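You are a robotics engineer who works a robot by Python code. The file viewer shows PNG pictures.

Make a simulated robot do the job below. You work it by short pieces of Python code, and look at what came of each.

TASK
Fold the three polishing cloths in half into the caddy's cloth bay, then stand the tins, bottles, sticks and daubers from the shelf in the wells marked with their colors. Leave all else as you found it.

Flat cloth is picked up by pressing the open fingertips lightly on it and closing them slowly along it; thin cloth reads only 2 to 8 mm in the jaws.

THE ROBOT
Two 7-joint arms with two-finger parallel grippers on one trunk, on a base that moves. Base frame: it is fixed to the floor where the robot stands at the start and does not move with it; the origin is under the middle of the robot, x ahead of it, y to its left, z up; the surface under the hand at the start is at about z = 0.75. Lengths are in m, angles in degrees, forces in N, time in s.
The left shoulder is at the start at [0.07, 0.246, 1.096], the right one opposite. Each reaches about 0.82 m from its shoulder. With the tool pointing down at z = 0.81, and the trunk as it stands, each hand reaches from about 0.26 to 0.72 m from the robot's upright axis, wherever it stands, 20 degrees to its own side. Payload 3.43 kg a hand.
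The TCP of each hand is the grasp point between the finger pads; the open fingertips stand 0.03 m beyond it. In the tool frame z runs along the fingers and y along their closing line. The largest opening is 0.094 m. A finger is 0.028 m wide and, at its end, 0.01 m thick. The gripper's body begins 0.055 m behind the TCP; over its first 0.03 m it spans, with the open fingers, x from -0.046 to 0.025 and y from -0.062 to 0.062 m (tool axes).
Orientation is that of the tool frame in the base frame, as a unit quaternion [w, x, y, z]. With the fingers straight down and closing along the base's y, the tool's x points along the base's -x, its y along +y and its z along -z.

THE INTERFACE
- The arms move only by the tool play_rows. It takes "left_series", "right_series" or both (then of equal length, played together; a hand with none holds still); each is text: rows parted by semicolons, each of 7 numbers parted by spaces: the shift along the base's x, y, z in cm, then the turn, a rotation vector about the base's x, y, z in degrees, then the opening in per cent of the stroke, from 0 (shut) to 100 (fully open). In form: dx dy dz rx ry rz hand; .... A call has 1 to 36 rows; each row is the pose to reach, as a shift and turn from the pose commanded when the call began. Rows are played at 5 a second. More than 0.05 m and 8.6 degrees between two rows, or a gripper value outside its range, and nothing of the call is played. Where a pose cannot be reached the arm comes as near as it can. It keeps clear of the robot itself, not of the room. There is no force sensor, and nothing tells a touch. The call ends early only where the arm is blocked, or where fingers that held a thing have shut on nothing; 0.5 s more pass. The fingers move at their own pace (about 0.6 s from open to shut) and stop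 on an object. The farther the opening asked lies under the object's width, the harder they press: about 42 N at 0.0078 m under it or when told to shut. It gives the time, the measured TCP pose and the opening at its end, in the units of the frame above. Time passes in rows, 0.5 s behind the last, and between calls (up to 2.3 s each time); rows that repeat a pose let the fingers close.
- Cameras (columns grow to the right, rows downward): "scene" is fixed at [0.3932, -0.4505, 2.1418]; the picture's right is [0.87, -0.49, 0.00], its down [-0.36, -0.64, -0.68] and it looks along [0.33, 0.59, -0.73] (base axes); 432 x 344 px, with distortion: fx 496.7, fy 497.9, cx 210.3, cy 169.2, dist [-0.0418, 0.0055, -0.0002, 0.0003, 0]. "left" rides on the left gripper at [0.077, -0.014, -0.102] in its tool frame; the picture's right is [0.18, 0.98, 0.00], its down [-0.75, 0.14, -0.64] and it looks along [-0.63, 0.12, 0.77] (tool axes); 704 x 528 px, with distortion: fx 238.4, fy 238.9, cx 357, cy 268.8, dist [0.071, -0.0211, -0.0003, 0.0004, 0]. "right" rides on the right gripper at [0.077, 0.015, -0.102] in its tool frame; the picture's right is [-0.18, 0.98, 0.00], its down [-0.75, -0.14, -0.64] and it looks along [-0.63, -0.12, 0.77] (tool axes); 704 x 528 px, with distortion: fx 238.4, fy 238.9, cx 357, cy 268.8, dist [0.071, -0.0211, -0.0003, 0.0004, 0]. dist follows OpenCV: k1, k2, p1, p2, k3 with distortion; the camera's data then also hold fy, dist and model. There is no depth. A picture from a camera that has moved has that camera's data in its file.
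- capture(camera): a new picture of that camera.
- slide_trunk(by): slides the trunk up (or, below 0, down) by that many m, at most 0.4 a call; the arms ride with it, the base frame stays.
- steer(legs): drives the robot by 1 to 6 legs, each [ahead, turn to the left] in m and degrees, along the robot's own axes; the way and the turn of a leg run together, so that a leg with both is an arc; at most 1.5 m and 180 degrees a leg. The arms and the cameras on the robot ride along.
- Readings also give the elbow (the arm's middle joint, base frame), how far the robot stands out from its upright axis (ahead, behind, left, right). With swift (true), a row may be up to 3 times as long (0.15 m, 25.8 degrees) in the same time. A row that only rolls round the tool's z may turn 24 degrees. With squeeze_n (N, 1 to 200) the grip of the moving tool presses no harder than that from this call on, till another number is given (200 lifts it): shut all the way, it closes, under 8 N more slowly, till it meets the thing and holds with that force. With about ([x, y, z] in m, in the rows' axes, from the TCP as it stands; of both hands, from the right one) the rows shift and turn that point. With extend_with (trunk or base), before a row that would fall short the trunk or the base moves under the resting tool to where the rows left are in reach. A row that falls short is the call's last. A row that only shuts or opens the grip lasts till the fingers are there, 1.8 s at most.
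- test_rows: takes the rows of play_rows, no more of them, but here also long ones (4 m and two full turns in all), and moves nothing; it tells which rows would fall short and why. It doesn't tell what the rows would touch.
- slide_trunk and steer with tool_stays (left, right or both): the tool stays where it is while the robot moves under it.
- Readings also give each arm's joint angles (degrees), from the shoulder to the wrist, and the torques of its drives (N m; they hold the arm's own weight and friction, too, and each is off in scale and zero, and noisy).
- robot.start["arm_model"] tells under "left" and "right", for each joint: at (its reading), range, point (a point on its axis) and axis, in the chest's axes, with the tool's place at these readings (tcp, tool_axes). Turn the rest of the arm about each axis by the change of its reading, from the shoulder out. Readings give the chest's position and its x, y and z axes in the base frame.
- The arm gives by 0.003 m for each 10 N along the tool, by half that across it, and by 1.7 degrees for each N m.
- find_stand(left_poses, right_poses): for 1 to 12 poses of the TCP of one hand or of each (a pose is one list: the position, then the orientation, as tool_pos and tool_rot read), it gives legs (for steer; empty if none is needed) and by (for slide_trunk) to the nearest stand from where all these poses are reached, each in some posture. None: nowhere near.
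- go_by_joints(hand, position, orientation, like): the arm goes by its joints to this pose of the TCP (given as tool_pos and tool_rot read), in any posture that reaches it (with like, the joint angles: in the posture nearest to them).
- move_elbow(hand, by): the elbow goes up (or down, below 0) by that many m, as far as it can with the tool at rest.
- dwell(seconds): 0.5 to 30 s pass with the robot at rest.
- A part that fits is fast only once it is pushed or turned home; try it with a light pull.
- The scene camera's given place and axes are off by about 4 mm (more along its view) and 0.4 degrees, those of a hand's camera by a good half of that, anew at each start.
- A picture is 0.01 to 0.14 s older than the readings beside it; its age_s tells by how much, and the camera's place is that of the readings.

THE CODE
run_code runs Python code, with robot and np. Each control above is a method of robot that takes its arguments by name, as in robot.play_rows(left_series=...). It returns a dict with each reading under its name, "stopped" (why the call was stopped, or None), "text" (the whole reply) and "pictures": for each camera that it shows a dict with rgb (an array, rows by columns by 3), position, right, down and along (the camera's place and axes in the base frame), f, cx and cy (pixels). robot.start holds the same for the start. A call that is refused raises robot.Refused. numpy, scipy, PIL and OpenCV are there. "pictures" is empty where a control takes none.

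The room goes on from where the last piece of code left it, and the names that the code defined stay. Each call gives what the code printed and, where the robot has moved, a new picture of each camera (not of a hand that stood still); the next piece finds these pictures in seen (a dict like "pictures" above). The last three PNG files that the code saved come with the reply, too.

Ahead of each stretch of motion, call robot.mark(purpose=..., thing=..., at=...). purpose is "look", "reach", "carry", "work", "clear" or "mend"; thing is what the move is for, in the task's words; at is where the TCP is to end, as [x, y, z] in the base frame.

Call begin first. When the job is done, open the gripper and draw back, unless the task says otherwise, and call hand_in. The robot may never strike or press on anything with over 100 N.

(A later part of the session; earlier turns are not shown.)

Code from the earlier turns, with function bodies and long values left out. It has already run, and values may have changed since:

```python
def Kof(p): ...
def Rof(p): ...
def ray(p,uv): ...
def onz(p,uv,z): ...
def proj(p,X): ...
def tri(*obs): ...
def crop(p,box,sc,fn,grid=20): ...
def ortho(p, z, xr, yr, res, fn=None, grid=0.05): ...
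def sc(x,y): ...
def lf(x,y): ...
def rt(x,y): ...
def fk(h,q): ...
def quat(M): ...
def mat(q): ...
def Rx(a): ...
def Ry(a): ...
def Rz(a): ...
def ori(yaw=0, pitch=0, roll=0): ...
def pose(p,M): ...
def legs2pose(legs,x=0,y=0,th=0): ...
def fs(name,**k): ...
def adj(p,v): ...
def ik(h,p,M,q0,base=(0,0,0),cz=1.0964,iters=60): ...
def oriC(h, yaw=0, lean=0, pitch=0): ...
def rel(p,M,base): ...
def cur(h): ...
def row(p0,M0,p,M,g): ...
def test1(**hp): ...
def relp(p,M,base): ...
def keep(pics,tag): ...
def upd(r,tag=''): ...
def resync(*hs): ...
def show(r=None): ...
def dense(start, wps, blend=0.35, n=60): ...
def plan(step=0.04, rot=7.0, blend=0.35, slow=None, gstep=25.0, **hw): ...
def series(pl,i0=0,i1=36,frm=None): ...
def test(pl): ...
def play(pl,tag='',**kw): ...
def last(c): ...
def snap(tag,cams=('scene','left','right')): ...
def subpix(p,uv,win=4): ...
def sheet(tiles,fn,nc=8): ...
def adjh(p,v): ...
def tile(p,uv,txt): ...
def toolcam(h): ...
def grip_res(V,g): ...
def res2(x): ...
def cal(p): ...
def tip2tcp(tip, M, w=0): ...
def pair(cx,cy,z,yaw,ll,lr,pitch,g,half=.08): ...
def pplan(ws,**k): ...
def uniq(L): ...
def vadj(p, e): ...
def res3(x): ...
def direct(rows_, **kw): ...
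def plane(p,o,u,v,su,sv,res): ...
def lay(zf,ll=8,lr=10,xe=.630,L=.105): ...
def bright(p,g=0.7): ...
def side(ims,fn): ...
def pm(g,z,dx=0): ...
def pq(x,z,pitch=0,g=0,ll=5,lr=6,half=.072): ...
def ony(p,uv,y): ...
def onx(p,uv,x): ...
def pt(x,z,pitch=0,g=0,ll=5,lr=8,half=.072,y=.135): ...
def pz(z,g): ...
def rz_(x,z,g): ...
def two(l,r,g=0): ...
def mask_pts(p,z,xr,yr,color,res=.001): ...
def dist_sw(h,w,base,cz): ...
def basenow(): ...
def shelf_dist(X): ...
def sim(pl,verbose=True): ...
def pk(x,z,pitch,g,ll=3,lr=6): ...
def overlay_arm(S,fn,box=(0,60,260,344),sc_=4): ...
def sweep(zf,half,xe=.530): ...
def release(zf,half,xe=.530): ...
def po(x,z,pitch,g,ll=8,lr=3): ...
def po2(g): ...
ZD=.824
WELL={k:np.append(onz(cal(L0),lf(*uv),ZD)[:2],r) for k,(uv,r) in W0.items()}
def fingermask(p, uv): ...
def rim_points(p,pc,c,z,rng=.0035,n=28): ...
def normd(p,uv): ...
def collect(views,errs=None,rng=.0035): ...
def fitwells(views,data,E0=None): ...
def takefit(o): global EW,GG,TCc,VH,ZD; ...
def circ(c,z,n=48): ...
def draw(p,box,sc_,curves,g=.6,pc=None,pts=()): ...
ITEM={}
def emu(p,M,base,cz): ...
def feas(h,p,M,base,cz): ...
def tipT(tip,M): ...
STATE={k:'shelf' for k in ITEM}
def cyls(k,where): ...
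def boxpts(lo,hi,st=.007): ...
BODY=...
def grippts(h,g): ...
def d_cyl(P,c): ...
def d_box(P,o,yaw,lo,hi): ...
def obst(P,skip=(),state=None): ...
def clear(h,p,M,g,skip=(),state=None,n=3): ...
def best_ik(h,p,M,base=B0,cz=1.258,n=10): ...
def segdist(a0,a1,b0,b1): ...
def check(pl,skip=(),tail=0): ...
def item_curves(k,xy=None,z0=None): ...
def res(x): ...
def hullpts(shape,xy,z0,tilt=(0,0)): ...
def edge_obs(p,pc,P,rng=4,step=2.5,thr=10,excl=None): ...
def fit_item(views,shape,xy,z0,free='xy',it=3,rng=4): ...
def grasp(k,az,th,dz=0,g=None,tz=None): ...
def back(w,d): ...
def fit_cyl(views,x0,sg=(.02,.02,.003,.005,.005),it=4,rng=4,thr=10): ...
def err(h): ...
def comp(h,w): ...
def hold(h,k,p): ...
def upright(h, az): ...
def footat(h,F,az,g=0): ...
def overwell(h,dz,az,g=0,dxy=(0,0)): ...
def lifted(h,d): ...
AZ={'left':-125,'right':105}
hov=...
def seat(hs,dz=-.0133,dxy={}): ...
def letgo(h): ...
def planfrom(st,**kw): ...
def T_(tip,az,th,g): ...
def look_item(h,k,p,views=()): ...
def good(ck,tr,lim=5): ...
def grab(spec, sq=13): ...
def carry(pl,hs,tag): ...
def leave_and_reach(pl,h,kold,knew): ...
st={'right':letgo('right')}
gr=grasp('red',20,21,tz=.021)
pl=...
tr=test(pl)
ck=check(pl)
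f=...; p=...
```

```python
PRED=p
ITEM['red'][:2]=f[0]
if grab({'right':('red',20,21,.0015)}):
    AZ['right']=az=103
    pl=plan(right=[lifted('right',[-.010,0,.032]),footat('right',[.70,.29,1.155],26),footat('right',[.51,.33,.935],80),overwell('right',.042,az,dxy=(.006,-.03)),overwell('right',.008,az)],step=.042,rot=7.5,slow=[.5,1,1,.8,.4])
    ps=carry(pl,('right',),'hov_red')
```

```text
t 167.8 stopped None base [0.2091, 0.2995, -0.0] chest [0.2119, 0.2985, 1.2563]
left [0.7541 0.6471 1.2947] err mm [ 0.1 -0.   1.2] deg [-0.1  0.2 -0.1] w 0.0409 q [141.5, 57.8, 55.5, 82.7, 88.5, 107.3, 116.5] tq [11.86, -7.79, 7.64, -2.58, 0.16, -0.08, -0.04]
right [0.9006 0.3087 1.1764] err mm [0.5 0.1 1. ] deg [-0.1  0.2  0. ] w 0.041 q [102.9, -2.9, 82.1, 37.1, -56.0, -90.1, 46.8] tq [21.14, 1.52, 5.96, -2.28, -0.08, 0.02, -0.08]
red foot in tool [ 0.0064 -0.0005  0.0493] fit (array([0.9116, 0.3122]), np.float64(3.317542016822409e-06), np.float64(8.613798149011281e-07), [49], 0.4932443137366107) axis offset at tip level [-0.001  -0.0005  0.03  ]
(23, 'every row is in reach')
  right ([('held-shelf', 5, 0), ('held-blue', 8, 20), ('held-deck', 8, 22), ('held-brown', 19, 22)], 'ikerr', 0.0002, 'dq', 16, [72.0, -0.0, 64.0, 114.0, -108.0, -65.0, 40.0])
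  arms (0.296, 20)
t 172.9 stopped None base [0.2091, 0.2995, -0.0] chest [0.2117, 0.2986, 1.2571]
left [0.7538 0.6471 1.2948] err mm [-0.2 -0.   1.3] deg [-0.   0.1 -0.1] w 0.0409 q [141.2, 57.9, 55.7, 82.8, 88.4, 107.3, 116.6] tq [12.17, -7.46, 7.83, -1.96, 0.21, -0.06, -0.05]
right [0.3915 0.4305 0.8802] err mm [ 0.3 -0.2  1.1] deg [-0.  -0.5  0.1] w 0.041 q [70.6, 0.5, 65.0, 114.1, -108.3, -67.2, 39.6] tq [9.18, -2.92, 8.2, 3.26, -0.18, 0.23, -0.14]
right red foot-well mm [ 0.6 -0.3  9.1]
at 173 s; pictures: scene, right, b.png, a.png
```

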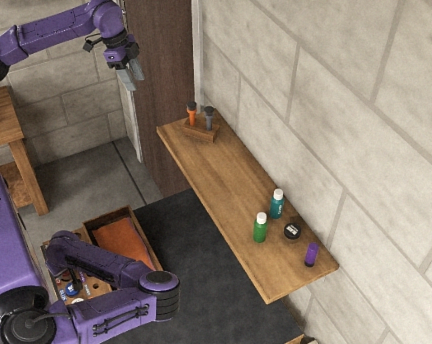

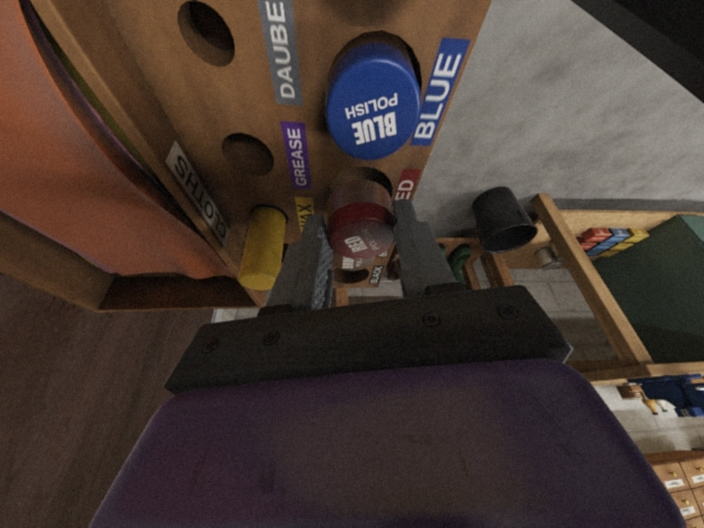

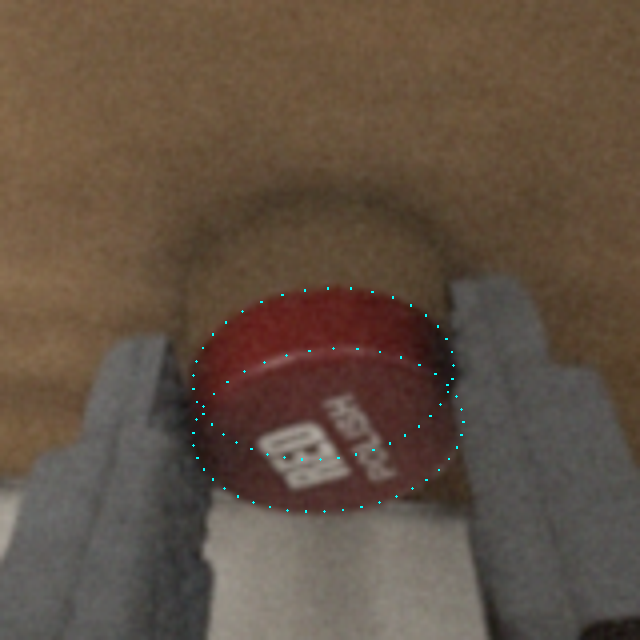

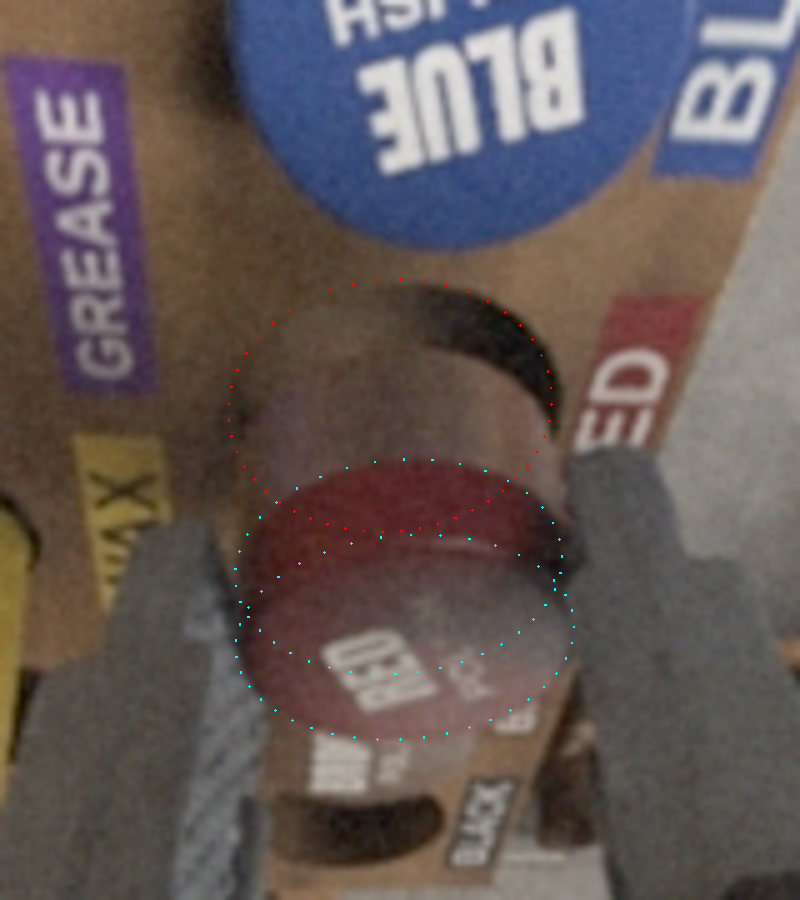

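```python
w=overwell('right',-.0133,103,dxy=(-.0012,.0005))
print(clear('right',w[0],w[1],44),clear('right',w[0],w[1],58))
c=dict(clear('right',w[0],w[1],58,n=6))
if c.get('deck',9)>=0 and c.get('yellow',9)>=4:
    ok=seat(['right'],dxy={'right':(-.0012,.0005)}); print(ok)
    p=snap('seat_red',('right',))[0]
    side([hov('right',p)],'a.png')
```

```text
[('deck', 2), ('blue', 17), ('yellow', 22)] [('deck', 2), ('yellow', 15), ('blue', 19)]
t 174.3 stopped None base [0.2091, 0.2995, -0.0] chest [0.2117, 0.2985, 1.2565]
left [0.7538 0.6471 1.2947] err mm [-0.2 -0.   1.2] deg [-0.   0.1 -0.1] w 0.0409 q [141.3, 57.9, 55.7, 82.7, 88.4, 107.4, 116.6] tq [12.4, -8.34, 7.74, -2.42, 0.14, 0.03, -0.08]
right [0.3892 0.4315 0.8575] err mm [-0.6  0.   0.8] deg [-0.  -0.3  0.1] w 0.041 q [67.9, 0.0, 63.1, 111.3, -111.4, -65.4, 38.7] tq [9.36, -2.73, 8.49, 4.17, -0.19, 0.09, -0.06]
right extra give mm [-0.8  0.3 -0.3]
True
right red foot-well mm [ -1.8   0.7 -13.6]
at 174 s; pictures: scene, right, a.png
```

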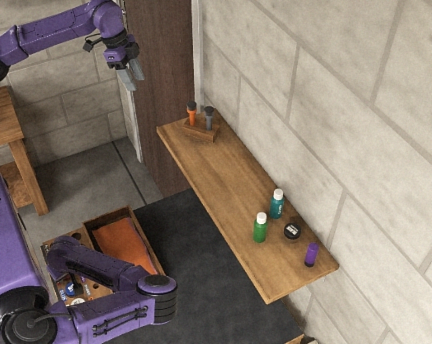

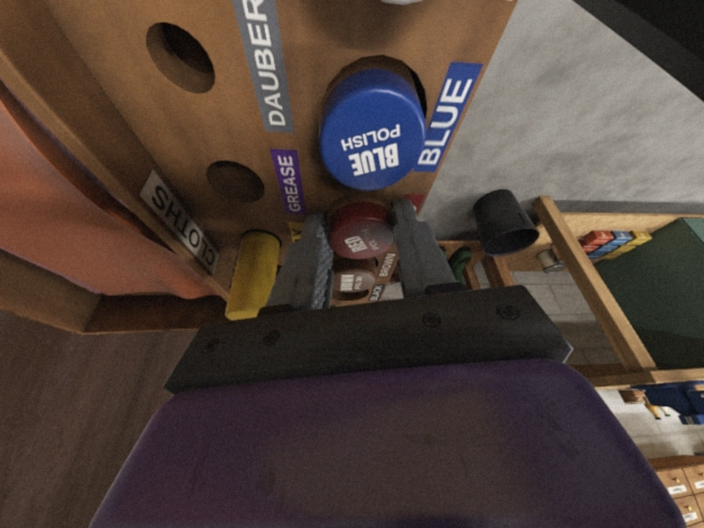

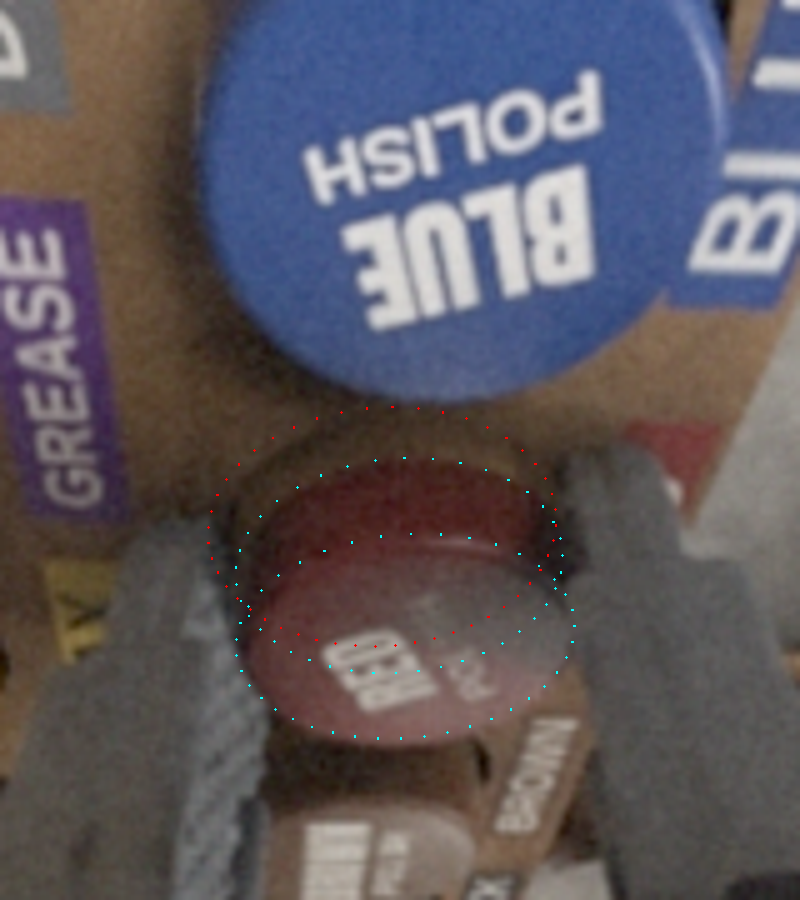

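```python
st={'right':letgo('right')}
for az in (-10,-5,0,5):
    for th in (10,13,16,19):
        gr=grasp('black',az,th)
        q,e,P=ik('right',gr[0],gr[1],np.array([60,0,60,60,-40,-80,40.]),*basenow())
        print(az,th,clear('right',gr[0],gr[1],58,skip=('black',),n=4),clear('right',*back(gr,.035),skip=('black',),n=2),round(e,4),q.round())
```

```text
-10 10 [('teal', 15), ('wall', 16), ('shelf', 17), ('purple', 26)] [('teal', 16), ('wall', 22)] 0.0 [111.  20.  62.  46. -37. -99.  62.]
-10 13 [('teal', 15), ('shelf', 16), ('wall', 21), ('green', 24)] [('teal', 16), ('purple', 26)] 0.0002 [113.  23.  62.  52. -41. -94.  63.]
-10 16 [('teal', 15), ('shelf', 16), ('green', 20), ('wall', 26)] [('teal', 16), ('purple', 27)] 0.0001 [114.  25.  61.  58. -45. -90.  64.]
-10 19 [('shelf', 15), ('teal', 15), ('green', 16), ('purple', 26)] [('teal', 16), ('green', 26)] 0.0001 [116.  27.  61.  63. -50. -86.  66.]
-5 10 [('teal', 16), ('shelf', 17), ('wall', 21), ('purple', 26)] [('teal', 16), ('purple', 26)] 0.0 [111.  20.  64.  46. -37. -99.  57.]
-5 13 [('teal', 16), ('shelf', 16), ('green', 22), ('purple', 26)] [('teal', 16), ('purple', 26)] 0.0001 [113.  23.  63.  52. -42. -94.  58.]
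-5 16 [('shelf', 16), ('teal', 16), ('green', 18), ('purple', 26)] [('teal', 16), ('purple', 26)] 0.0001 [114.  26.  63.  58. -46. -89.  59.]
-5 19 [('green', 13), ('shelf', 15), ('teal', 16), ('purple', 26)] [('teal', 16), ('green', 24)] 0.0 [115.  28.  63.  63. -50. -85.  60.]
0 10 [('teal', 16), ('shelf', 17), ('wall', 22), ('green', 24)] [('teal', 16), ('purple', 26)] 0.0 [110.  21.  65.  46. -38. -99.  52.]
0 13 [('teal', 16), ('shelf', 16), ('green', 19), ('purple', 25)] [('teal', 16), ('purple', 26)] 0.0001 [112.  24.  65.  53. -42. -94.  53.]
0 16 [('green', 15), ('shelf', 16), ('teal', 16), ('purple', 25)] [('teal', 17), ('purple', 26)] 0.0001 [113.  27.  65.  58. -46. -89.  54.]
0 19 [('green', 10), ('shelf', 15), ('teal', 16), ('purple', 25)] [('teal', 17), ('green', 21)] 0.0 [114.  30.  65.  63. -50. -85.  55.]
5 10 [('teal', 15), ('wall', 16), ('shelf', 17), ('green', 21)] [('teal', 16), ('wall', 23)] 0.0 [110.  22.  67.  46. -38. -99.  46.]
5 13 [('teal', 15), ('green', 16), ('shelf', 16), ('wall', 21)] [('teal', 17), ('purple', 25)] 0.0001 [111.  25.  67.  53. -42. -94.  47.]
5 16 [('green', 12), ('teal', 15), ('shelf', 16), ('purple', 24)] [('teal', 18), ('green', 23)] 0.0 [112.  28.  66.  58. -46. -89.  48.]
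5 19 [('green', 7), ('shelf', 15), ('teal', 16), ('purple', 24)] [('green', 18), ('teal', 19)] 0.0 [113.  31.  66.  63. -50. -85.  49.]
at 174 s; pictures: none, as the robot has not moved
```

```python
gr=grasp('black',-5,13)
pl=planfrom(st,right=[back(st['right'],.036),T_([.51,.31,.95],78,18,58),T_([.72,.07,1.24],2,13,58),back(gr,.115),back(gr,.035)],step=.042,rot=7.5,slow=[.5,1,1,1,.6],blend=[.25,.4,.4,.35])
tr=test(pl); print(tr); ck=check(pl); print(good(ck,tr))
# placement reach test, straight from here
for az in (90,95,100,105,110,115):
    M=ori(az,13); w=WELL['black']
    pl2=planfrom(st,right=[back(st['right'],.06),T_([w[0],w[1]-.03,ZD+.07],az,13,58),T_([w[0],w[1],ZD+.0195+.008],az,13,58),T_([w[0],w[1],ZD+.0195-.0133],az,13,58)],step=.03)
    print(az,test(pl2)); check(pl2)
```

```text
(26, 'every row is in reach')
  right ([('deck', 1, 0), ('red', 5, 0), ('yellow', 15, 0), ('teal', 16, 25)], 'ikerr', 0.0001, 'dq', 15, [111.0, 25.0, 75.0, 53.0, -46.0, -104.0, 63.0])
  arms (0.3, 2)
True
90 (11, "right hand would fall short: row 9, 10, 11 (row 9: the arm would meet the robot's body; short by 0.023 m and 0.0 degrees; no clear posture reaches the last pose from here; it does with the base -0.1 m ahead and 0.0 to the left and the trunk moved by -0.15; it does with the tool turned by [11.0, 10.0, 2.0] degrees about the base axes; with extend_with the robot looks for a place from which the rows are in reach)")
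  right ([('deck', 1, 0), ('red', 5, 0), ('yellow', 15, 0), ('blue', 19, 1)], 'ikerr', 0.0002, 'dq', 14, [45.0, -21.0, 78.0, 80.0, -108.0, -91.0, 43.0])
  arms (0.204, 7)
95 (11, "right hand would fall short: row 9, 10, 11 (row 9: the arm would meet the robot's body; short by 0.023 m and 0.0 degrees; no clear posture reaches the last pose from here; it does with the base -0.1 m ahead and 0.0 to the left and the trunk moved by -0.15; it does with the tool turned by [10.0, 11.0, 2.0] degrees about the base axes; with extend_with the robot looks for a place from which the rows are in reach)")
  right ([('deck', 1, 0), ('red', 5, 0), ('yellow', 15, 4), ('blue', 19, 1)], 'ikerr', 0.0001, 'dq', 14, [46.0, -21.0, 78.0, 79.0, -107.0, -90.0, 37.0])
  arms (0.206, 7)
100 (11, "right hand would fall short: row 9, 10, 11 (row 9: the arm would meet the robot's body; short by 0.021 m and 0.0 degrees; no clear posture reaches the last pose from here; it does with the base -0.1 m ahead and 0.0 to the left and the trunk moved by -0.15; it does with the tool turned by [9.0, 12.0, 2.0] degrees about the base axes; with extend_with the robot looks for a place from which the rows are in reach)")
  right ([('deck', 1, 0), ('red', 5, 0), ('yellow', 14, 4), ('blue', 19, 1)], 'ikerr', 0.0001, 'dq', 14, [46.0, -21.0, 78.0, 79.0, -105.0, -90.0, 31.0])
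  arms (0.208, 7)
105 (11, "right hand would fall short: row 9, 10, 11 (row 9: the arm would meet the robot's body; short by 0.021 m and 0.0 degrees; no clear posture reaches the last pose from here; it does with the base -0.1 m ahead and 0.0 to the left and the trunk moved by -0.15; it does with the tool turned by [8.0, 13.0, 2.0] degrees about the base axes; with extend_with the robot looks for a place from which the rows are in reach)")
  right ([('deck', 1, 0), ('red', 5, 0), ('yellow', 14, 4), ('blue', 19, 1)], 'ikerr', 0.0001, 'dq', 15, [46.0, -21.0, 79.0, 78.0, -104.0, -90.0, 25.0])
  arms (0.211, 7)
110 (11, "right hand would fall short: row 9, 10, 11 (row 9: the arm would meet the robot's body; short by 0.02 m and 0.0 degrees; no clear posture reaches the last pose from here; it does with the base -0.1 m ahead and 0.0 to the left and the trunk moved by -0.15; it does with the tool turned by [14.0, 5.0, 0.0] degrees about the base axes; with extend_with the robot looks for a place from which the rows are in reach)")
  right ([('deck', 1, 0), ('red', 5, 0), ('yellow', 14, 4), ('brown', 17, 10)], 'ikerr', 0.0002, 'dq', 15, [45.0, -21.0, 80.0, 77.0, -104.0, -91.0, 19.0])
  arms (0.213, 7)
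115 (11, "right hand would fall short: row 9, 10, 11 (row 9: the arm would meet the robot's body; short by 0.02 m and 0.0 degrees; no clear posture reaches the last pose from here; it does with the base -0.1 m ahead and 0.0 to the left and the trunk moved by -0.15; it does with the tool turned by [14.0, 6.0, 0.0] degrees about the base axes; with extend_with the robot looks for a place from which the rows are in reach)")
  right ([('deck', 1, 0), ('red', 5, 0), ('yellow', 13, 4), ('brown', 15, 10)], 'ikerr', 0.0002, 'dq', 16, [44.0, -21.0, 82.0, 77.0, -103.0, -92.0, 13.0])
  arms (0.215, 7)
at 174 s; pictures: scene
```

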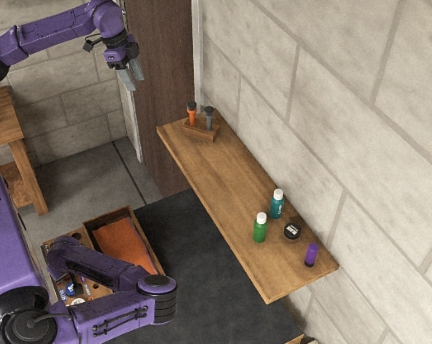

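```python
w=WELL['black']
for th in (14,17,20):
  for az in (105,120,130,140,150):
    pl2=planfrom(st,right=[back(st['right'],.06),T_([w[0]+.03,w[1]-.03,ZD+.09],az,th,58),T_([w[0],w[1],ZD+.0195+.008],az,th,58),T_([w[0],w[1],ZD+.0195-.0133],az,th,58)],step=.03)
    t_=test(pl2); e=pl2['right'][-1]
    print(th,az,t_[1][:130],clear('right',e[0],e[1],58,skip=('deck',),n=2))
```

```text
14 105 right hand would fall short: row 9, 10, 11 (row 9: the arm would meet the robot's body; short by 0.014 m and 0.0 degrees; no clear [('brown', 19), ('bay', 49)]
14 120 right hand would fall short: row 9, 10, 11 (row 9: the arm would meet the robot's body; short by 0.016 m and 0.0 degrees; no clear [('brown', 12), ('yellow', 47)]
14 130 right hand would fall short: row 9, 10, 11 (row 9: the arm would meet the robot's body; short by 0.02 m and 0.0 degrees; no clear  [('brown', 7), ('yellow', 47)]
14 140 right hand would fall short: row 10, 11, 12, 13 (row 10: the arm would meet the robot's body; short by 0.003 m and 0.0 degrees; no [('brown', 1), ('yellow', 49)]
14 150 right hand would fall short: row 11, 12, 13, 14 (row 11: the arm would meet the robot's body; short by 0.008 m and 1.0 degrees; no [('brown', -2), ('red', 49)]
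17 105 right hand would fall short: row 10, 11 (row 10: the arm would meet the robot's body; short by 0.022 m and 0.0 degrees; the last p [('brown', 19), ('bay', 48)]
17 120 right hand would fall short: row 10, 11 (row 10: the arm would meet the robot's body; short by 0.025 m and 0.0 degrees; the last p [('brown', 11), ('yellow', 42)]
17 130 right hand would fall short: row 9, 10, 11 (row 9: the arm would meet the robot's body; short by 0.004 m and 0.0 degrees; the last [('brown', 5), ('yellow', 41)]
17 140 right hand would fall short: row 11, 12, 13 (row 11: the arm would meet the robot's body; short by 0.017 m and 0.0 degrees; no cle [('brown', 0), ('yellow', 43)]
17 150 right hand would fall short: row 12, 13, 14 (row 12: the arm would meet the robot's body; short by 0.028 m and 0.0 degrees; no cle [('brown', -2), ('yellow', 49)]
20 105 every row is in reach [('brown', 18), ('bay', 48)]
20 120 right hand would fall short: row 11 (row 11: the arm would meet the robot's body; short by 0.012 m and 0.0 degrees; the last pose  [('brown', 10), ('yellow', 36)]
20 130 right hand would fall short: row 10, 11 (row 10: the arm would meet the robot's body; short by 0.012 m and 0.0 degrees; the last p [('brown', 4), ('yellow', 34)]
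20 140 right hand would fall short: row 11, 12 (row 11: the arm would meet the robot's body; short by 0.027 m and 0.0 degrees; the last p [('brown', 0), ('yellow', 38)]
20 150 right hand would fall short: row 12, 13, 14 (row 12: the arm would meet the robot's body; short by 0.018 m and 0.0 degrees; the la [('brown', -3), ('yellow', 44)]
at 174 s; pictures: scene
```

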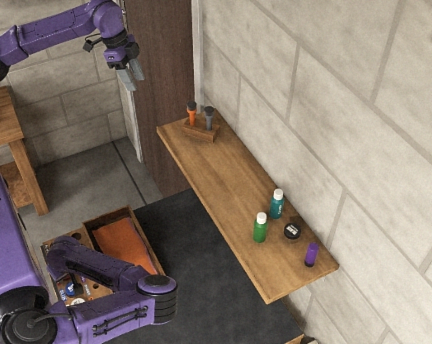

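```python
for az in (-10,-15,-20,-25):
    for th in (21,23):
        gr=grasp('black',az,th,.0015)
        q,e,P=ik('right',gr[0],gr[1],np.array([110,20,60,60,-40,-80,60.]),*basenow())
        print(az,th,clear('right',gr[0],gr[1],58,skip=('black','shelf'),n=4),clear('right',*back(gr,.035),skip=('black',),n=2),round(e,4),q.round())
for th in (21,23):
  for az in (85,95,105):
    pl2=planfrom(st,right=[back(st['right'],.06),T_([w[0]+.01,w[1]-.04,ZD+.08],az,th,58),T_([w[0],w[1],ZD+.021+.008],az,th,58),T_([w[0]-.003,w[1]+.002,ZD+.021-.018],az,th,58)],step=.03)
    t_=test(pl2); e=pl2['right'][-1]
    print(th,az,t_[1][:130],clear('right',e[0],e[1],58,skip=('deck',),n=2))
```

```text
-10 21 [('green', 13), ('teal', 16), ('shelf', 16), ('purple', 26)] [('teal', 16), ('green', 24)] 0.0 [120.  27.  54.  65. -48. -80.  65.]
-10 23 [('green', 10), ('teal', 16), ('shelf', 16), ('purple', 26)] [('teal', 16), ('green', 21)] 0.0 [121.  27.  54.  68. -51. -77.  66.]
-15 21 [('teal', 14), ('green', 15), ('shelf', 16), ('purple', 25)] [('teal', 15), ('green', 26)] 0.0 [120.  25.  53.  65. -48. -81.  70.]
-15 23 [('green', 12), ('teal', 14), ('shelf', 16), ('purple', 26)] [('teal', 15), ('green', 23)] 0.0 [121.  26.  52.  68. -51. -78.  72.]
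-20 21 [('teal', 12), ('green', 16), ('shelf', 16), ('wall', 24)] [('teal', 13), ('green', 29)] 0.0 [121.  23.  52.  64. -47. -82.  76.]
-20 23 [('teal', 12), ('green', 13), ('shelf', 16), ('purple', 26)] [('teal', 13), ('green', 26)] 0.0 [122.  24.  51.  66. -50. -79.  77.]
-25 21 [('teal', 9), ('shelf', 16), ('green', 16), ('wall', 19)] [('teal', 11), ('wall', 31)] 0.0001 [121.  22.  50.  62. -46. -83.  81.]
-25 23 [('teal', 9), ('green', 13), ('shelf', 16), ('wall', 22)] [('teal', 11), ('green', 30)] 0.0002 [122.  22.  49.  65. -49. -81.  82.]
21 85 right hand would fall short: row 8, 9, 10, 11 (row 8: the arm would meet the robot's body; short by 0.005 m and 0.0 degrees; the l [('brown', 24), ('yellow', 33)]
21 95 every row is in reach [('brown', 25), ('yellow', 42)]
21 105 every row is in reach [('brown', 19), ('yellow', 46)]
23 85 right hand would fall short: row 8, 9, 10, 11 (row 8: the arm would meet the robot's body; short by 0.008 m and 0.0 degrees; anoth [('brown', 23), ('yellow', 30)]
23 95 every row is in reach [('brown', 24), ('yellow', 39)]
23 105 every row is in reach [('brown', 18), ('yellow', 43)]
at 174 s; pictures: scene
```

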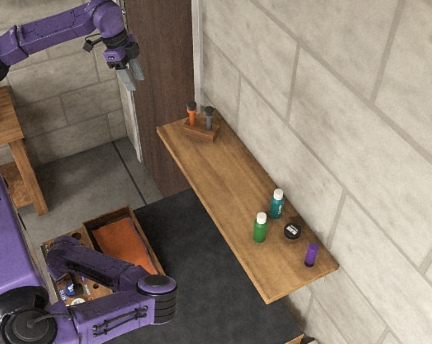

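```python
S2=dict(STATE); S2['green']='well'
w=WELL['black']
for th in (22,25):
  for az in (95,105,112):
    for g in (44,52,58):
        e=T_([w[0],w[1],ZD+.021-.0133],az,th,g)
        print(th,az,g,clear('right',e[0],e[1],g,skip=('deck',),state=S2,n=2),end=' ')
    print()
for az in (0,10):
    for th in (22,25):
        gr=grasp('black',az,th,.0015)
        print(az,th,clear('right',gr[0],gr[1],58,skip=('black','shelf'),state=S2,n=4))
print(BODY.min(0),BODY.max(0))
```

```text
22 95 44 [('green', 13), ('brown', 20)] 22 95 52 [('green', 9), ('brown', 22)] 22 95 58 [('green', 6), ('brown', 23)] 
22 105 44 [('green', 11), ('brown', 16)] 22 105 52 [('green', 7), ('brown', 17)] 22 105 58 [('green', 5), ('brown', 17)] 
22 112 44 [('green', 9), ('brown', 14)] 22 112 52 [('green', 5), ('brown', 14)] 22 112 58 [('green', 2), ('brown', 14)] 
25 95 44 [('green', 13), ('brown', 19)] 25 95 52 [('green', 9), ('brown', 20)] 25 95 58 [('green', 6), ('brown', 21)] 
25 105 44 [('green', 11), ('brown', 15)] 25 105 52 [('green', 7), ('brown', 16)] 25 105 58 [('green', 5), ('brown', 16)] 
25 112 44 [('green', 9), ('brown', 13)] 25 112 52 [('green', 5), ('brown', 13)] 25 112 58 [('green', 2), ('brown', 13)] 
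0 22 [('shelf', 16), ('teal', 16), ('purple', 25), ('wall', 40)]
0 25 [('shelf', 15), ('teal', 16), ('purple', 25), ('wall', 40)]
10 22 [('shelf', 16), ('teal', 16), ('purple', 23), ('wall', 31)]
10 25 [('shelf', 15), ('teal', 17), ('purple', 23), ('wall', 34)]
[-0.046 -0.066 -0.135] [ 0.035  0.066 -0.055]
at 174 s; pictures: none, as the robot has not moved
```

```python
w=WELL['green']
for th in (15,20):
  for az in (80,90,100):
    pl2=planfrom(st,right=[back(st['right'],.07),T_([w[0]+.01,w[1]-.04,ZD+.14],az,th,48),T_([w[0],w[1],ZD+.05+.01],az,th,48),T_([w[0]-.002,w[1]+.002,ZD+.05-.018],az,th,48)],step=.03)
    t_=test(pl2); e=pl2['right'][-1]
    print(th,az,t_[1][:130],clear('right',e[0],e[1],48,n=3))
gr=grasp('green',8,19)
pl=planfrom(st,right=[back(st['right'],.036),T_([.51,.31,.95],78,20,54),T_([.70,.11,1.235],14,19,48),back(gr,.10),back(gr,.05)],step=.042,rot=7.5,slow=[.5,1,1,1,.6],blend=[.25,.4,.4,.35])
tr=test(pl); print(tr); ck=check(pl); print(good(ck,tr)); print(clear('right',*gr,n=4))
```

```text
15 80 right hand would fall short: row 12, 13 (row 12: the arm would meet the robot's body; short by 0.018 m and 0.0 degrees; the last p [('bay', 5), ('deck', 28), ('brown', 46)]
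15 90 right hand would fall short: row 12, 13 (row 12: the arm would meet the robot's body; short by 0.009 m and 0.0 degrees; the last p [('bay', 4), ('deck', 28), ('brown', 42)]
15 100 right hand would fall short: row 12, 13 (row 12: the arm would meet the robot's body; short by 0.006 m and 0.0 degrees; the last p [('bay', 4), ('deck', 28), ('brown', 39)]
20 80 every row is in reach [('bay', 4), ('deck', 27), ('brown', 46)]
20 90 every row is in reach [('bay', 3), ('deck', 27), ('brown', 42)]
20 100 every row is in reach [('bay', 3), ('deck', 27), ('brown', 39)]
(23, 'every row is in reach')
  right ([('deck', 1, 0), ('red', 5, 0), ('yellow', 15, 0), ('green', 18, 22)], 'ikerr', 0.0001, 'dq', 11, [118.0, 41.0, 79.0, 85.0, -49.0, -102.0, 67.0])
  arms (0.3, 2)
True
[('green', 8), ('black', 42), ('shelf', 45), ('teal', 52)]
at 174 s; pictures: scene
```

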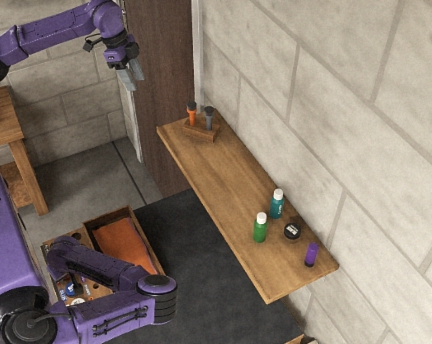

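```python
gr=grasp('green',8,22)
pl=planfrom(st,right=[back(st['right'],.036),T_([.51,.31,.95],78,21,54),T_([.70,.11,1.235],14,22,48),back(gr,.095),back(gr,.05)],step=.042,rot=7.5,slow=[.5,1,1,1,.6],blend=[.25,.4,.4,.35])
tr=test(pl); print(tr); ck=check(pl)
if good(ck,tr):
    leave_and_reach(pl,'right','red','green')
    p=snap('pre_green',('right',))[0]
    f,im=look_item('right','green',p); side([im],'a.png')
```

```text
(22, 'every row is in reach')
  right ([('deck', 1, 0), ('red', 5, 0), ('yellow', 15, 0), ('green', 18, 21)], 'ikerr', 0.0001, 'dq', 10, [118.0, 43.0, 80.0, 89.0, -53.0, -99.0, 68.0])
  arms (0.3, 2)
t 174.9 stopped None base [0.2091, 0.2995, -0.0] chest [0.2117, 0.2985, 1.2564]
left [0.7538 0.647  1.2949] err mm [-0.2 -0.1  1.4] deg [-0.   0.1 -0.1] w 0.0409 q [141.3, 57.8, 55.7, 82.7, 88.4, 107.4, 116.6] tq [11.81, -7.3, 7.74, -2.21, 0.15, -0.01, -0.08]
right [0.3893 0.4316 0.8574] err mm [-0.5  0.1  0.7] deg [-0.  -0.3  0.1] w 0.0549 q [67.9, 0.0, 63.1, 111.3, -111.4, -65.4, 38.6] tq [9.34, -3.33, 8.11, 3.76, -0.12, 0.16, -0.06]
t 179.7 stopped None base [0.2091, 0.2995, -0.0] chest [0.2117, 0.2986, 1.256]
left [0.7539 0.6471 1.2948] err mm [-0.1 -0.   1.3] deg [-0.   0.1 -0.1] w 0.0409 q [141.3, 57.8, 55.7, 82.7, 88.4, 107.5, 116.5] tq [11.23, -7.36, 7.65, -2.45, 0.24, -0.06, -0.07]
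right [0.8055 0.1007 1.2533] err mm [-0.   0.4  1.1] deg [0.1 0.2 0.1] w 0.046 q [118.1, 43.1, 80.4, 88.9, -52.4, -99.5, 68.0] tq [15.49, -0.88, 8.95, -1.96, -0.31, 0.04, -0.04]
green moved mm [0.2 0.4] (np.float64(-1.7214005352904528e-07), np.float64(-6.036794655717457e-09), [77], 0.45032869533645226)
at 180 s; pictures: scene, right, a.png
```

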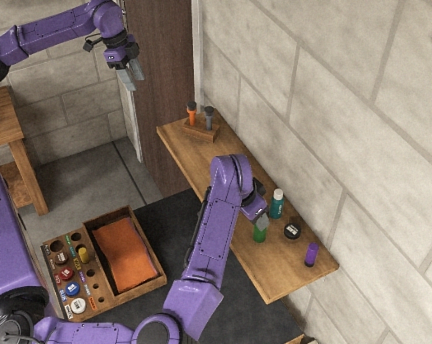

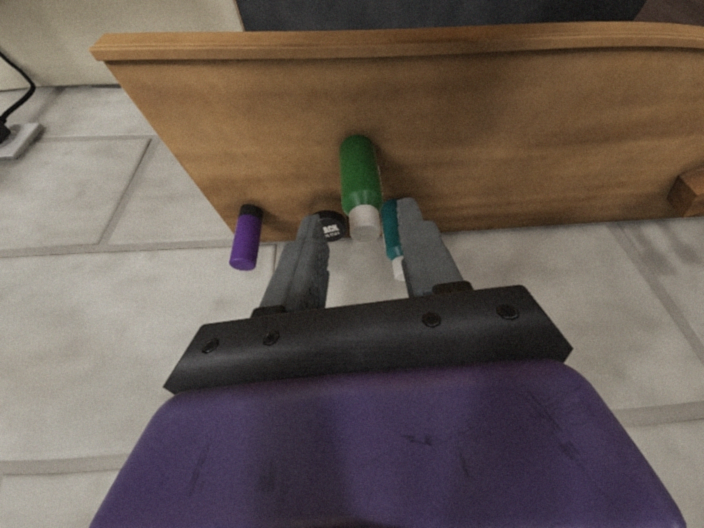

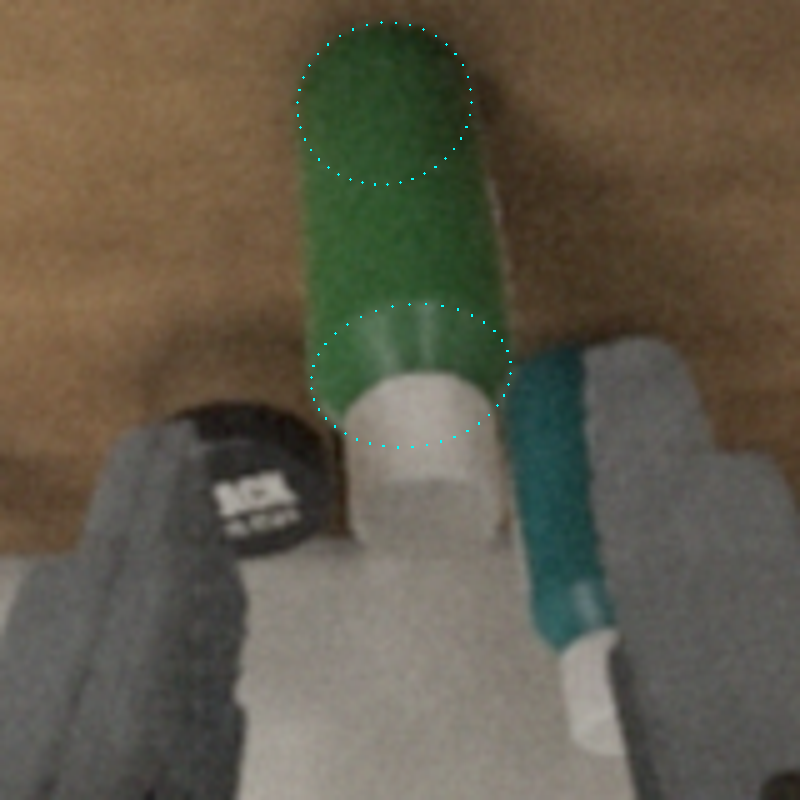

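```python
ITEM['green'][:2]=f[0]
okg=grab({'right':('green',8,22)},sq=12); print(okg)
AZ['right']=az=92
pl=plan(right=[lifted('right',[-.010,0,.03]),footat('right',[.70,.15,1.15],18),footat('right',[.55,.42,.945],76),overwell('right',.055,az,dxy=(.008,-.018)),overwell('right',.008,az)],step=.042,rot=7.5,slow=[.5,1,1,.8,.4])
print(test(pl)); ck=check(pl)
```

```text
t 182.5 stopped None base [0.2091, 0.2995, -0.0] chest [0.2116, 0.2983, 1.2565]
left [0.7537 0.6468 1.2949] err mm [-0.3 -0.3  1.4] deg [-0.   0.1 -0.1] w 0.0409 q [141.3, 57.9, 55.7, 82.7, 88.4, 107.4, 116.6] tq [12.35, -7.48, 7.52, -2.22, 0.18, -0.09, -0.08]
right [0.8245 0.1031 1.2061] err mm [0.2 0.1 1.4] deg [0.1 0.2 0.1] w 0.0306 q [112.7, 42.1, 79.4, 87.8, -58.7, -93.2, 65.5] tq [16.96, -1.43, 9.2, -2.53, -0.12, 0.04, -0.06]
green foot in tool [ 0.019  -0.0009  0.0765] fit (array([0.8354, 0.1038]), np.float64(-1.0270287580763731e-06), np.float64(-1.0134631323930285e-07), [55], 0.2881651198925965) axis offset at tip level [ 0.0003 -0.0009  0.03  ]
True
(23, 'every row is in reach')
  right ([('held-shelf', 5, 0), ('held-deck', 8, 22), ('held-bay', 14, 20), ('held-lip', 20, 3)], 'ikerr', 0.0001, 'dq', 9, [75.0, -18.0, 71.0, 86.0, -94.0, -64.0, 37.0])
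  arms (0.244, 19)
at 183 s; pictures: scene, right, b.png
```

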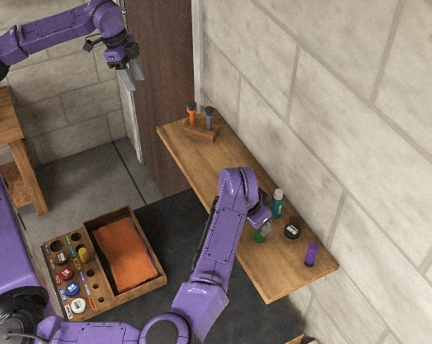

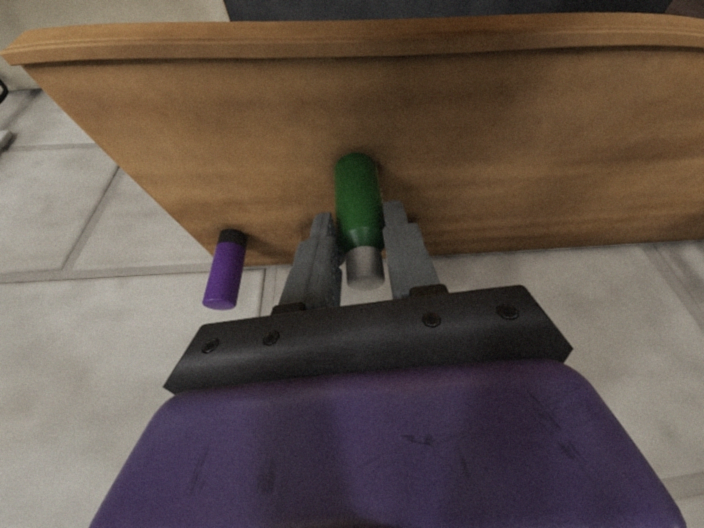

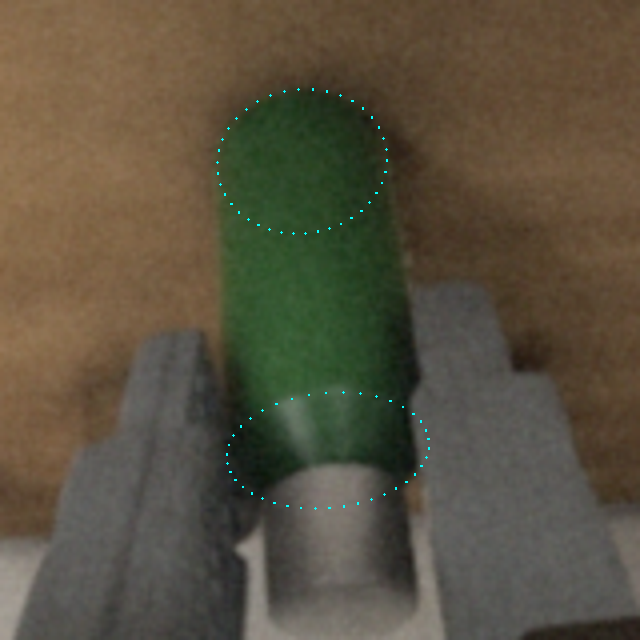

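```python
ps=carry(pl,('right',),'hov_green')
```

```text
(23, 'every row is in reach')
  right ([('held-shelf', 5, 0), ('held-deck', 8, 22), ('held-bay', 14, 20), ('held-lip', 20, 3)], 'ikerr', 0.0001, 'dq', 9, [75.0, -18.0, 71.0, 86.0, -94.0, -64.0, 37.0])
  arms (0.244, 19)
t 187.6 stopped None base [0.2091, 0.2995, -0.0] chest [0.2118, 0.2986, 1.2558]
left [0.7539 0.6471 1.2948] err mm [-0.1 -0.   1.3] deg [-0.   0.1 -0.1] w 0.0409 q [141.3, 57.8, 55.7, 82.6, 88.3, 107.5, 116.5] tq [11.62, -7.51, 7.77, -1.84, 0.2, -0.11, -0.03]
right [0.4601 0.5529 0.9096] err mm [0.5 0.3 0.8] deg [ 0.  -0.2  0.1] w 0.0306 q [75.5, -18.2, 70.7, 86.3, -93.6, -63.4, 36.8] tq [10.35, -3.1, 9.28, 0.9, -0.28, 0.32, -0.07]
right green foot-well mm [0.7 0.3 8.8]
at 188 s; pictures: scene, right, a.png
```

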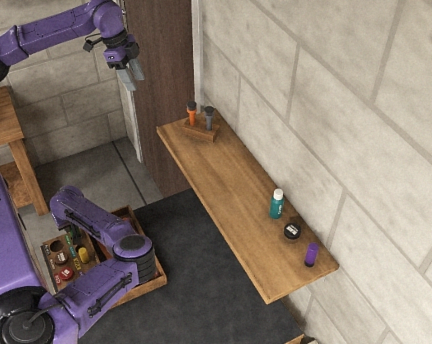

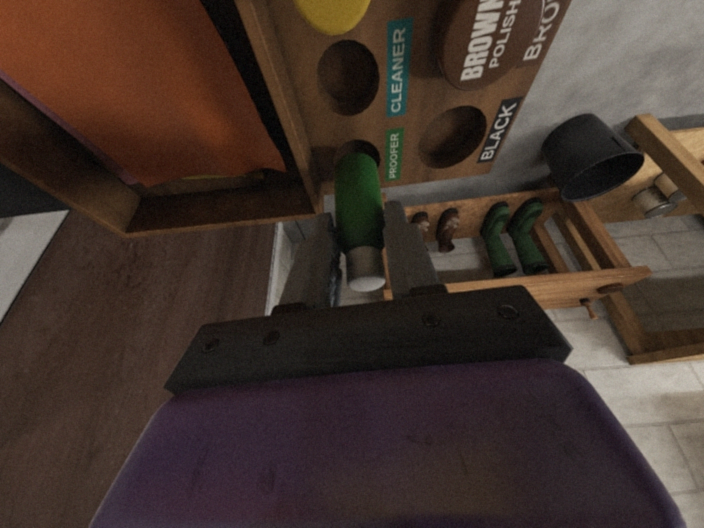

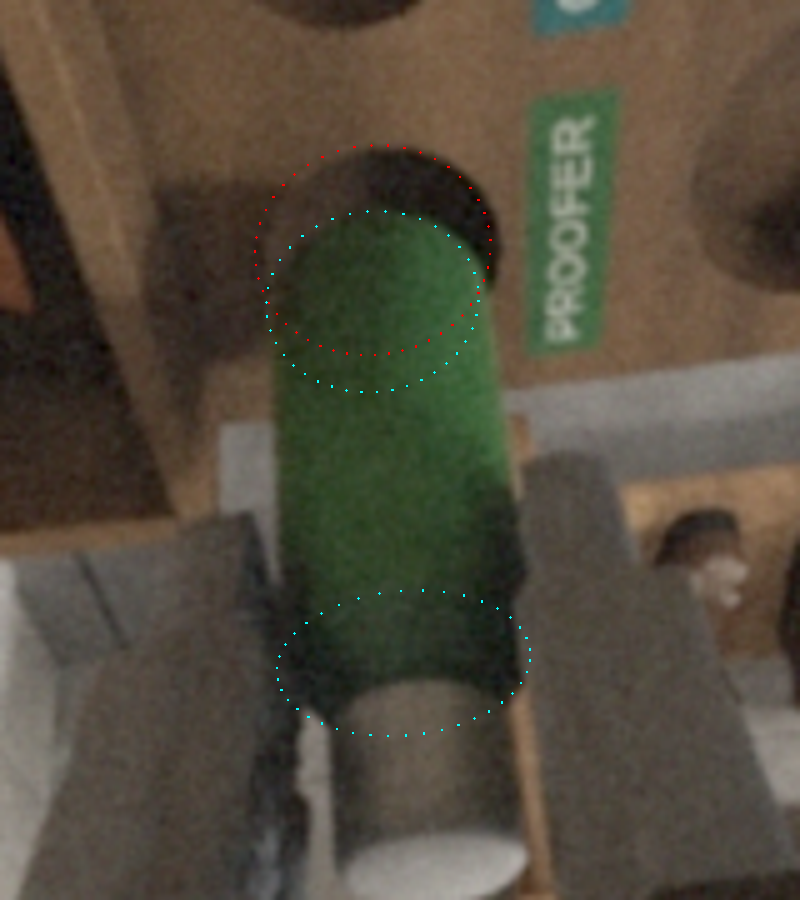

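```python
ok=seat(['right'],dxy={'right':(-.0003,.0002)}); print(ok)
p=snap('seat_green',('right',))[0]
side([hov('right',p)],'a.png')
st={'right':letgo('right')}
gr=grasp('black',2,23,.0015)
pl=planfrom(st,right=[back(st['right'],.07),T_([.55,.40,1.01],72,22,52),T_([.72,.09,1.22],8,23,58),back(gr,.10),back(gr,.035)],step=.042,rot=7.5,slow=[.55,1,1,1,.55],blend=[.25,.4,.4,.35])
tr=test(pl); print(tr); ck=check(pl); print(good(ck,tr))
```

```text
t 189.1 stopped None base [0.2091, 0.2995, -0.0] chest [0.2117, 0.2986, 1.2563]
left [0.7539 0.6471 1.2948] err mm [-0.1 -0.   1.3] deg [-0.   0.1 -0.1] w 0.0409 q [141.3, 57.8, 55.7, 82.7, 88.3, 107.4, 116.5] tq [11.81, -7.81, 7.57, -2.56, 0.2, -0.05, -0.09]
right [0.4586 0.5529 0.888 ] err mm [-0.2  0.3  1.3] deg [ 0.  -0.2  0.1] w 0.0306 q [72.8, -18.7, 68.8, 84.1, -96.2, -61.5, 35.7] tq [10.16, -3.8, 9.03, 1.62, -0.25, 0.2, -0.09]
right extra give mm [-0.7  0.1  0.5]
True
right green foot-well mm [ -0.8   0.3 -12.8]
(26, 'every row is in reach')
  right ([('green', 6, 0), ('bay', 7, 0), ('teal', 20, 25), ('black', 24, 25)], 'ikerr', 0.0001, 'dq', 11, [110.0, 37.0, 79.0, 72.0, -60.0, -92.0, 60.0])
  arms (0.243, 4)
True
at 189 s; pictures: scene, right, a.png
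```

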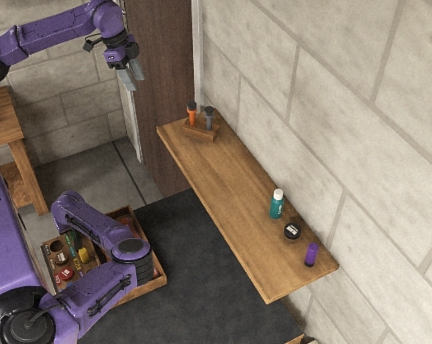

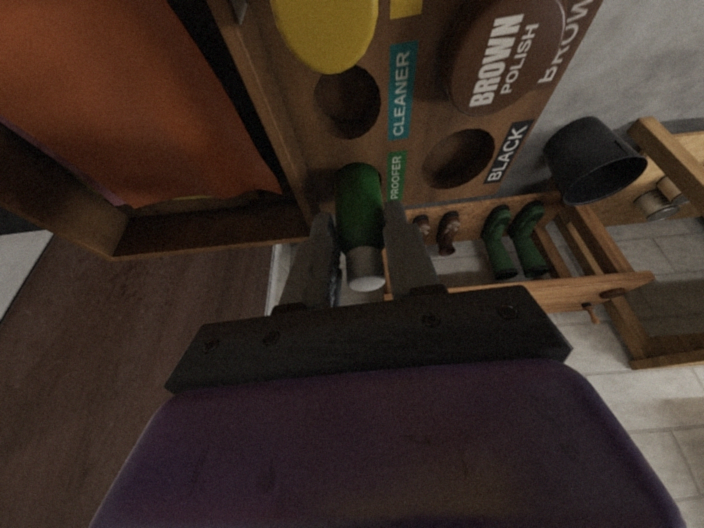

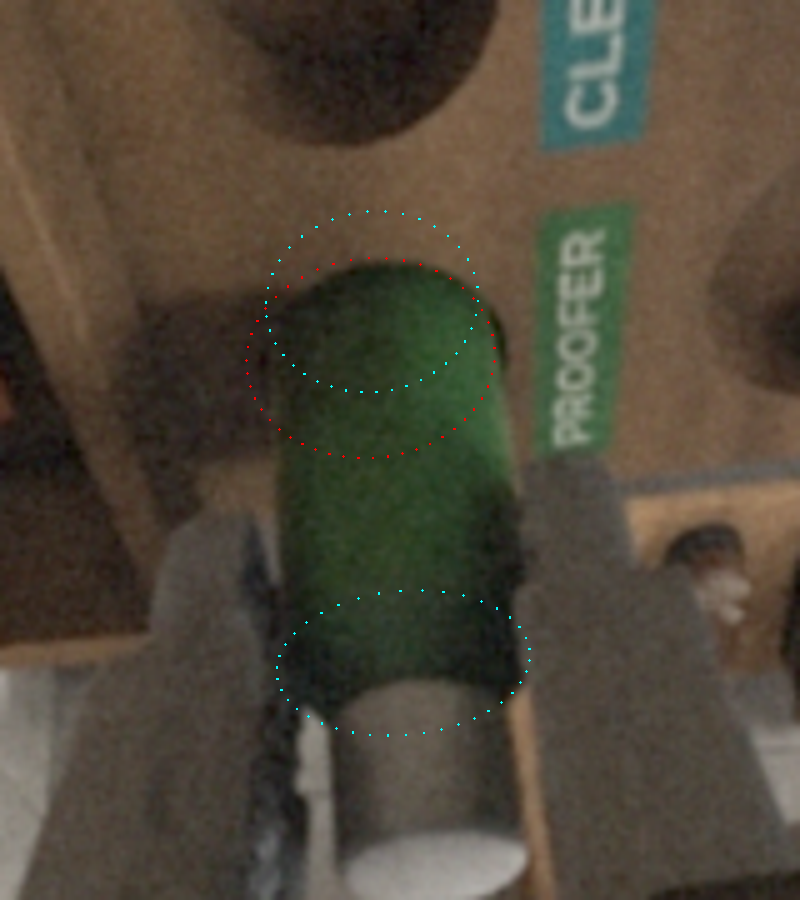

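```python
leave_and_reach(pl,'right','green','black')
p=snap('pre_black',('right',))[0]
f,im=look_item('right','black',p); side([im],'a.png')
```

```text
t 189.6 stopped None base [0.2091, 0.2995, -0.0] chest [0.2117, 0.2986, 1.2563]
left [0.7538 0.6471 1.2948] err mm [-0.2 -0.   1.3] deg [-0.   0.1 -0.1] w 0.0409 q [141.3, 57.8, 55.7, 82.7, 88.3, 107.4, 116.5] tq [12.26, -8.01, 7.66, -2.4, 0.2, -0.06, -0.02]
right [0.4587 0.5532 0.8877] err mm [-0.1  0.6  1. ] deg [ 0.  -0.2  0.3] w 0.0454 q [72.7, -18.7, 68.7, 83.9, -96.1, -61.5, 35.6] tq [10.63, -3.83, 8.87, 1.56, -0.14, 0.2, -0.02]
t 195.3 stopped None base [0.2091, 0.2995, -0.0] chest [0.2116, 0.2984, 1.257]
left [0.7538 0.6469 1.2949] err mm [-0.2 -0.2  1.4] deg [-0.   0.1 -0.1] w 0.0409 q [141.1, 58.0, 56.0, 82.8, 88.2, 107.4, 116.6] tq [11.34, -7.93, 7.53, -2.47, 0.23, -0.04, -0.07]
right [0.8815 0.0673 1.21  ] err mm [-0.1  0.3  1.2] deg [-0.3  0.3  0.2] w 0.0545 q [110.7, 36.3, 78.6, 71.2, -59.4, -92.2, 59.9] tq [18.34, -0.09, 8.27, -2.1, -0.32, 0.14, -0.08]
black moved mm [-1.4  0.8] (np.float64(-8.912935550833644e-07), np.float64(-1.528375183546703e-07), [64], 0.23406982456650383)
at 195 s; pictures: scene, right, a.png
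```

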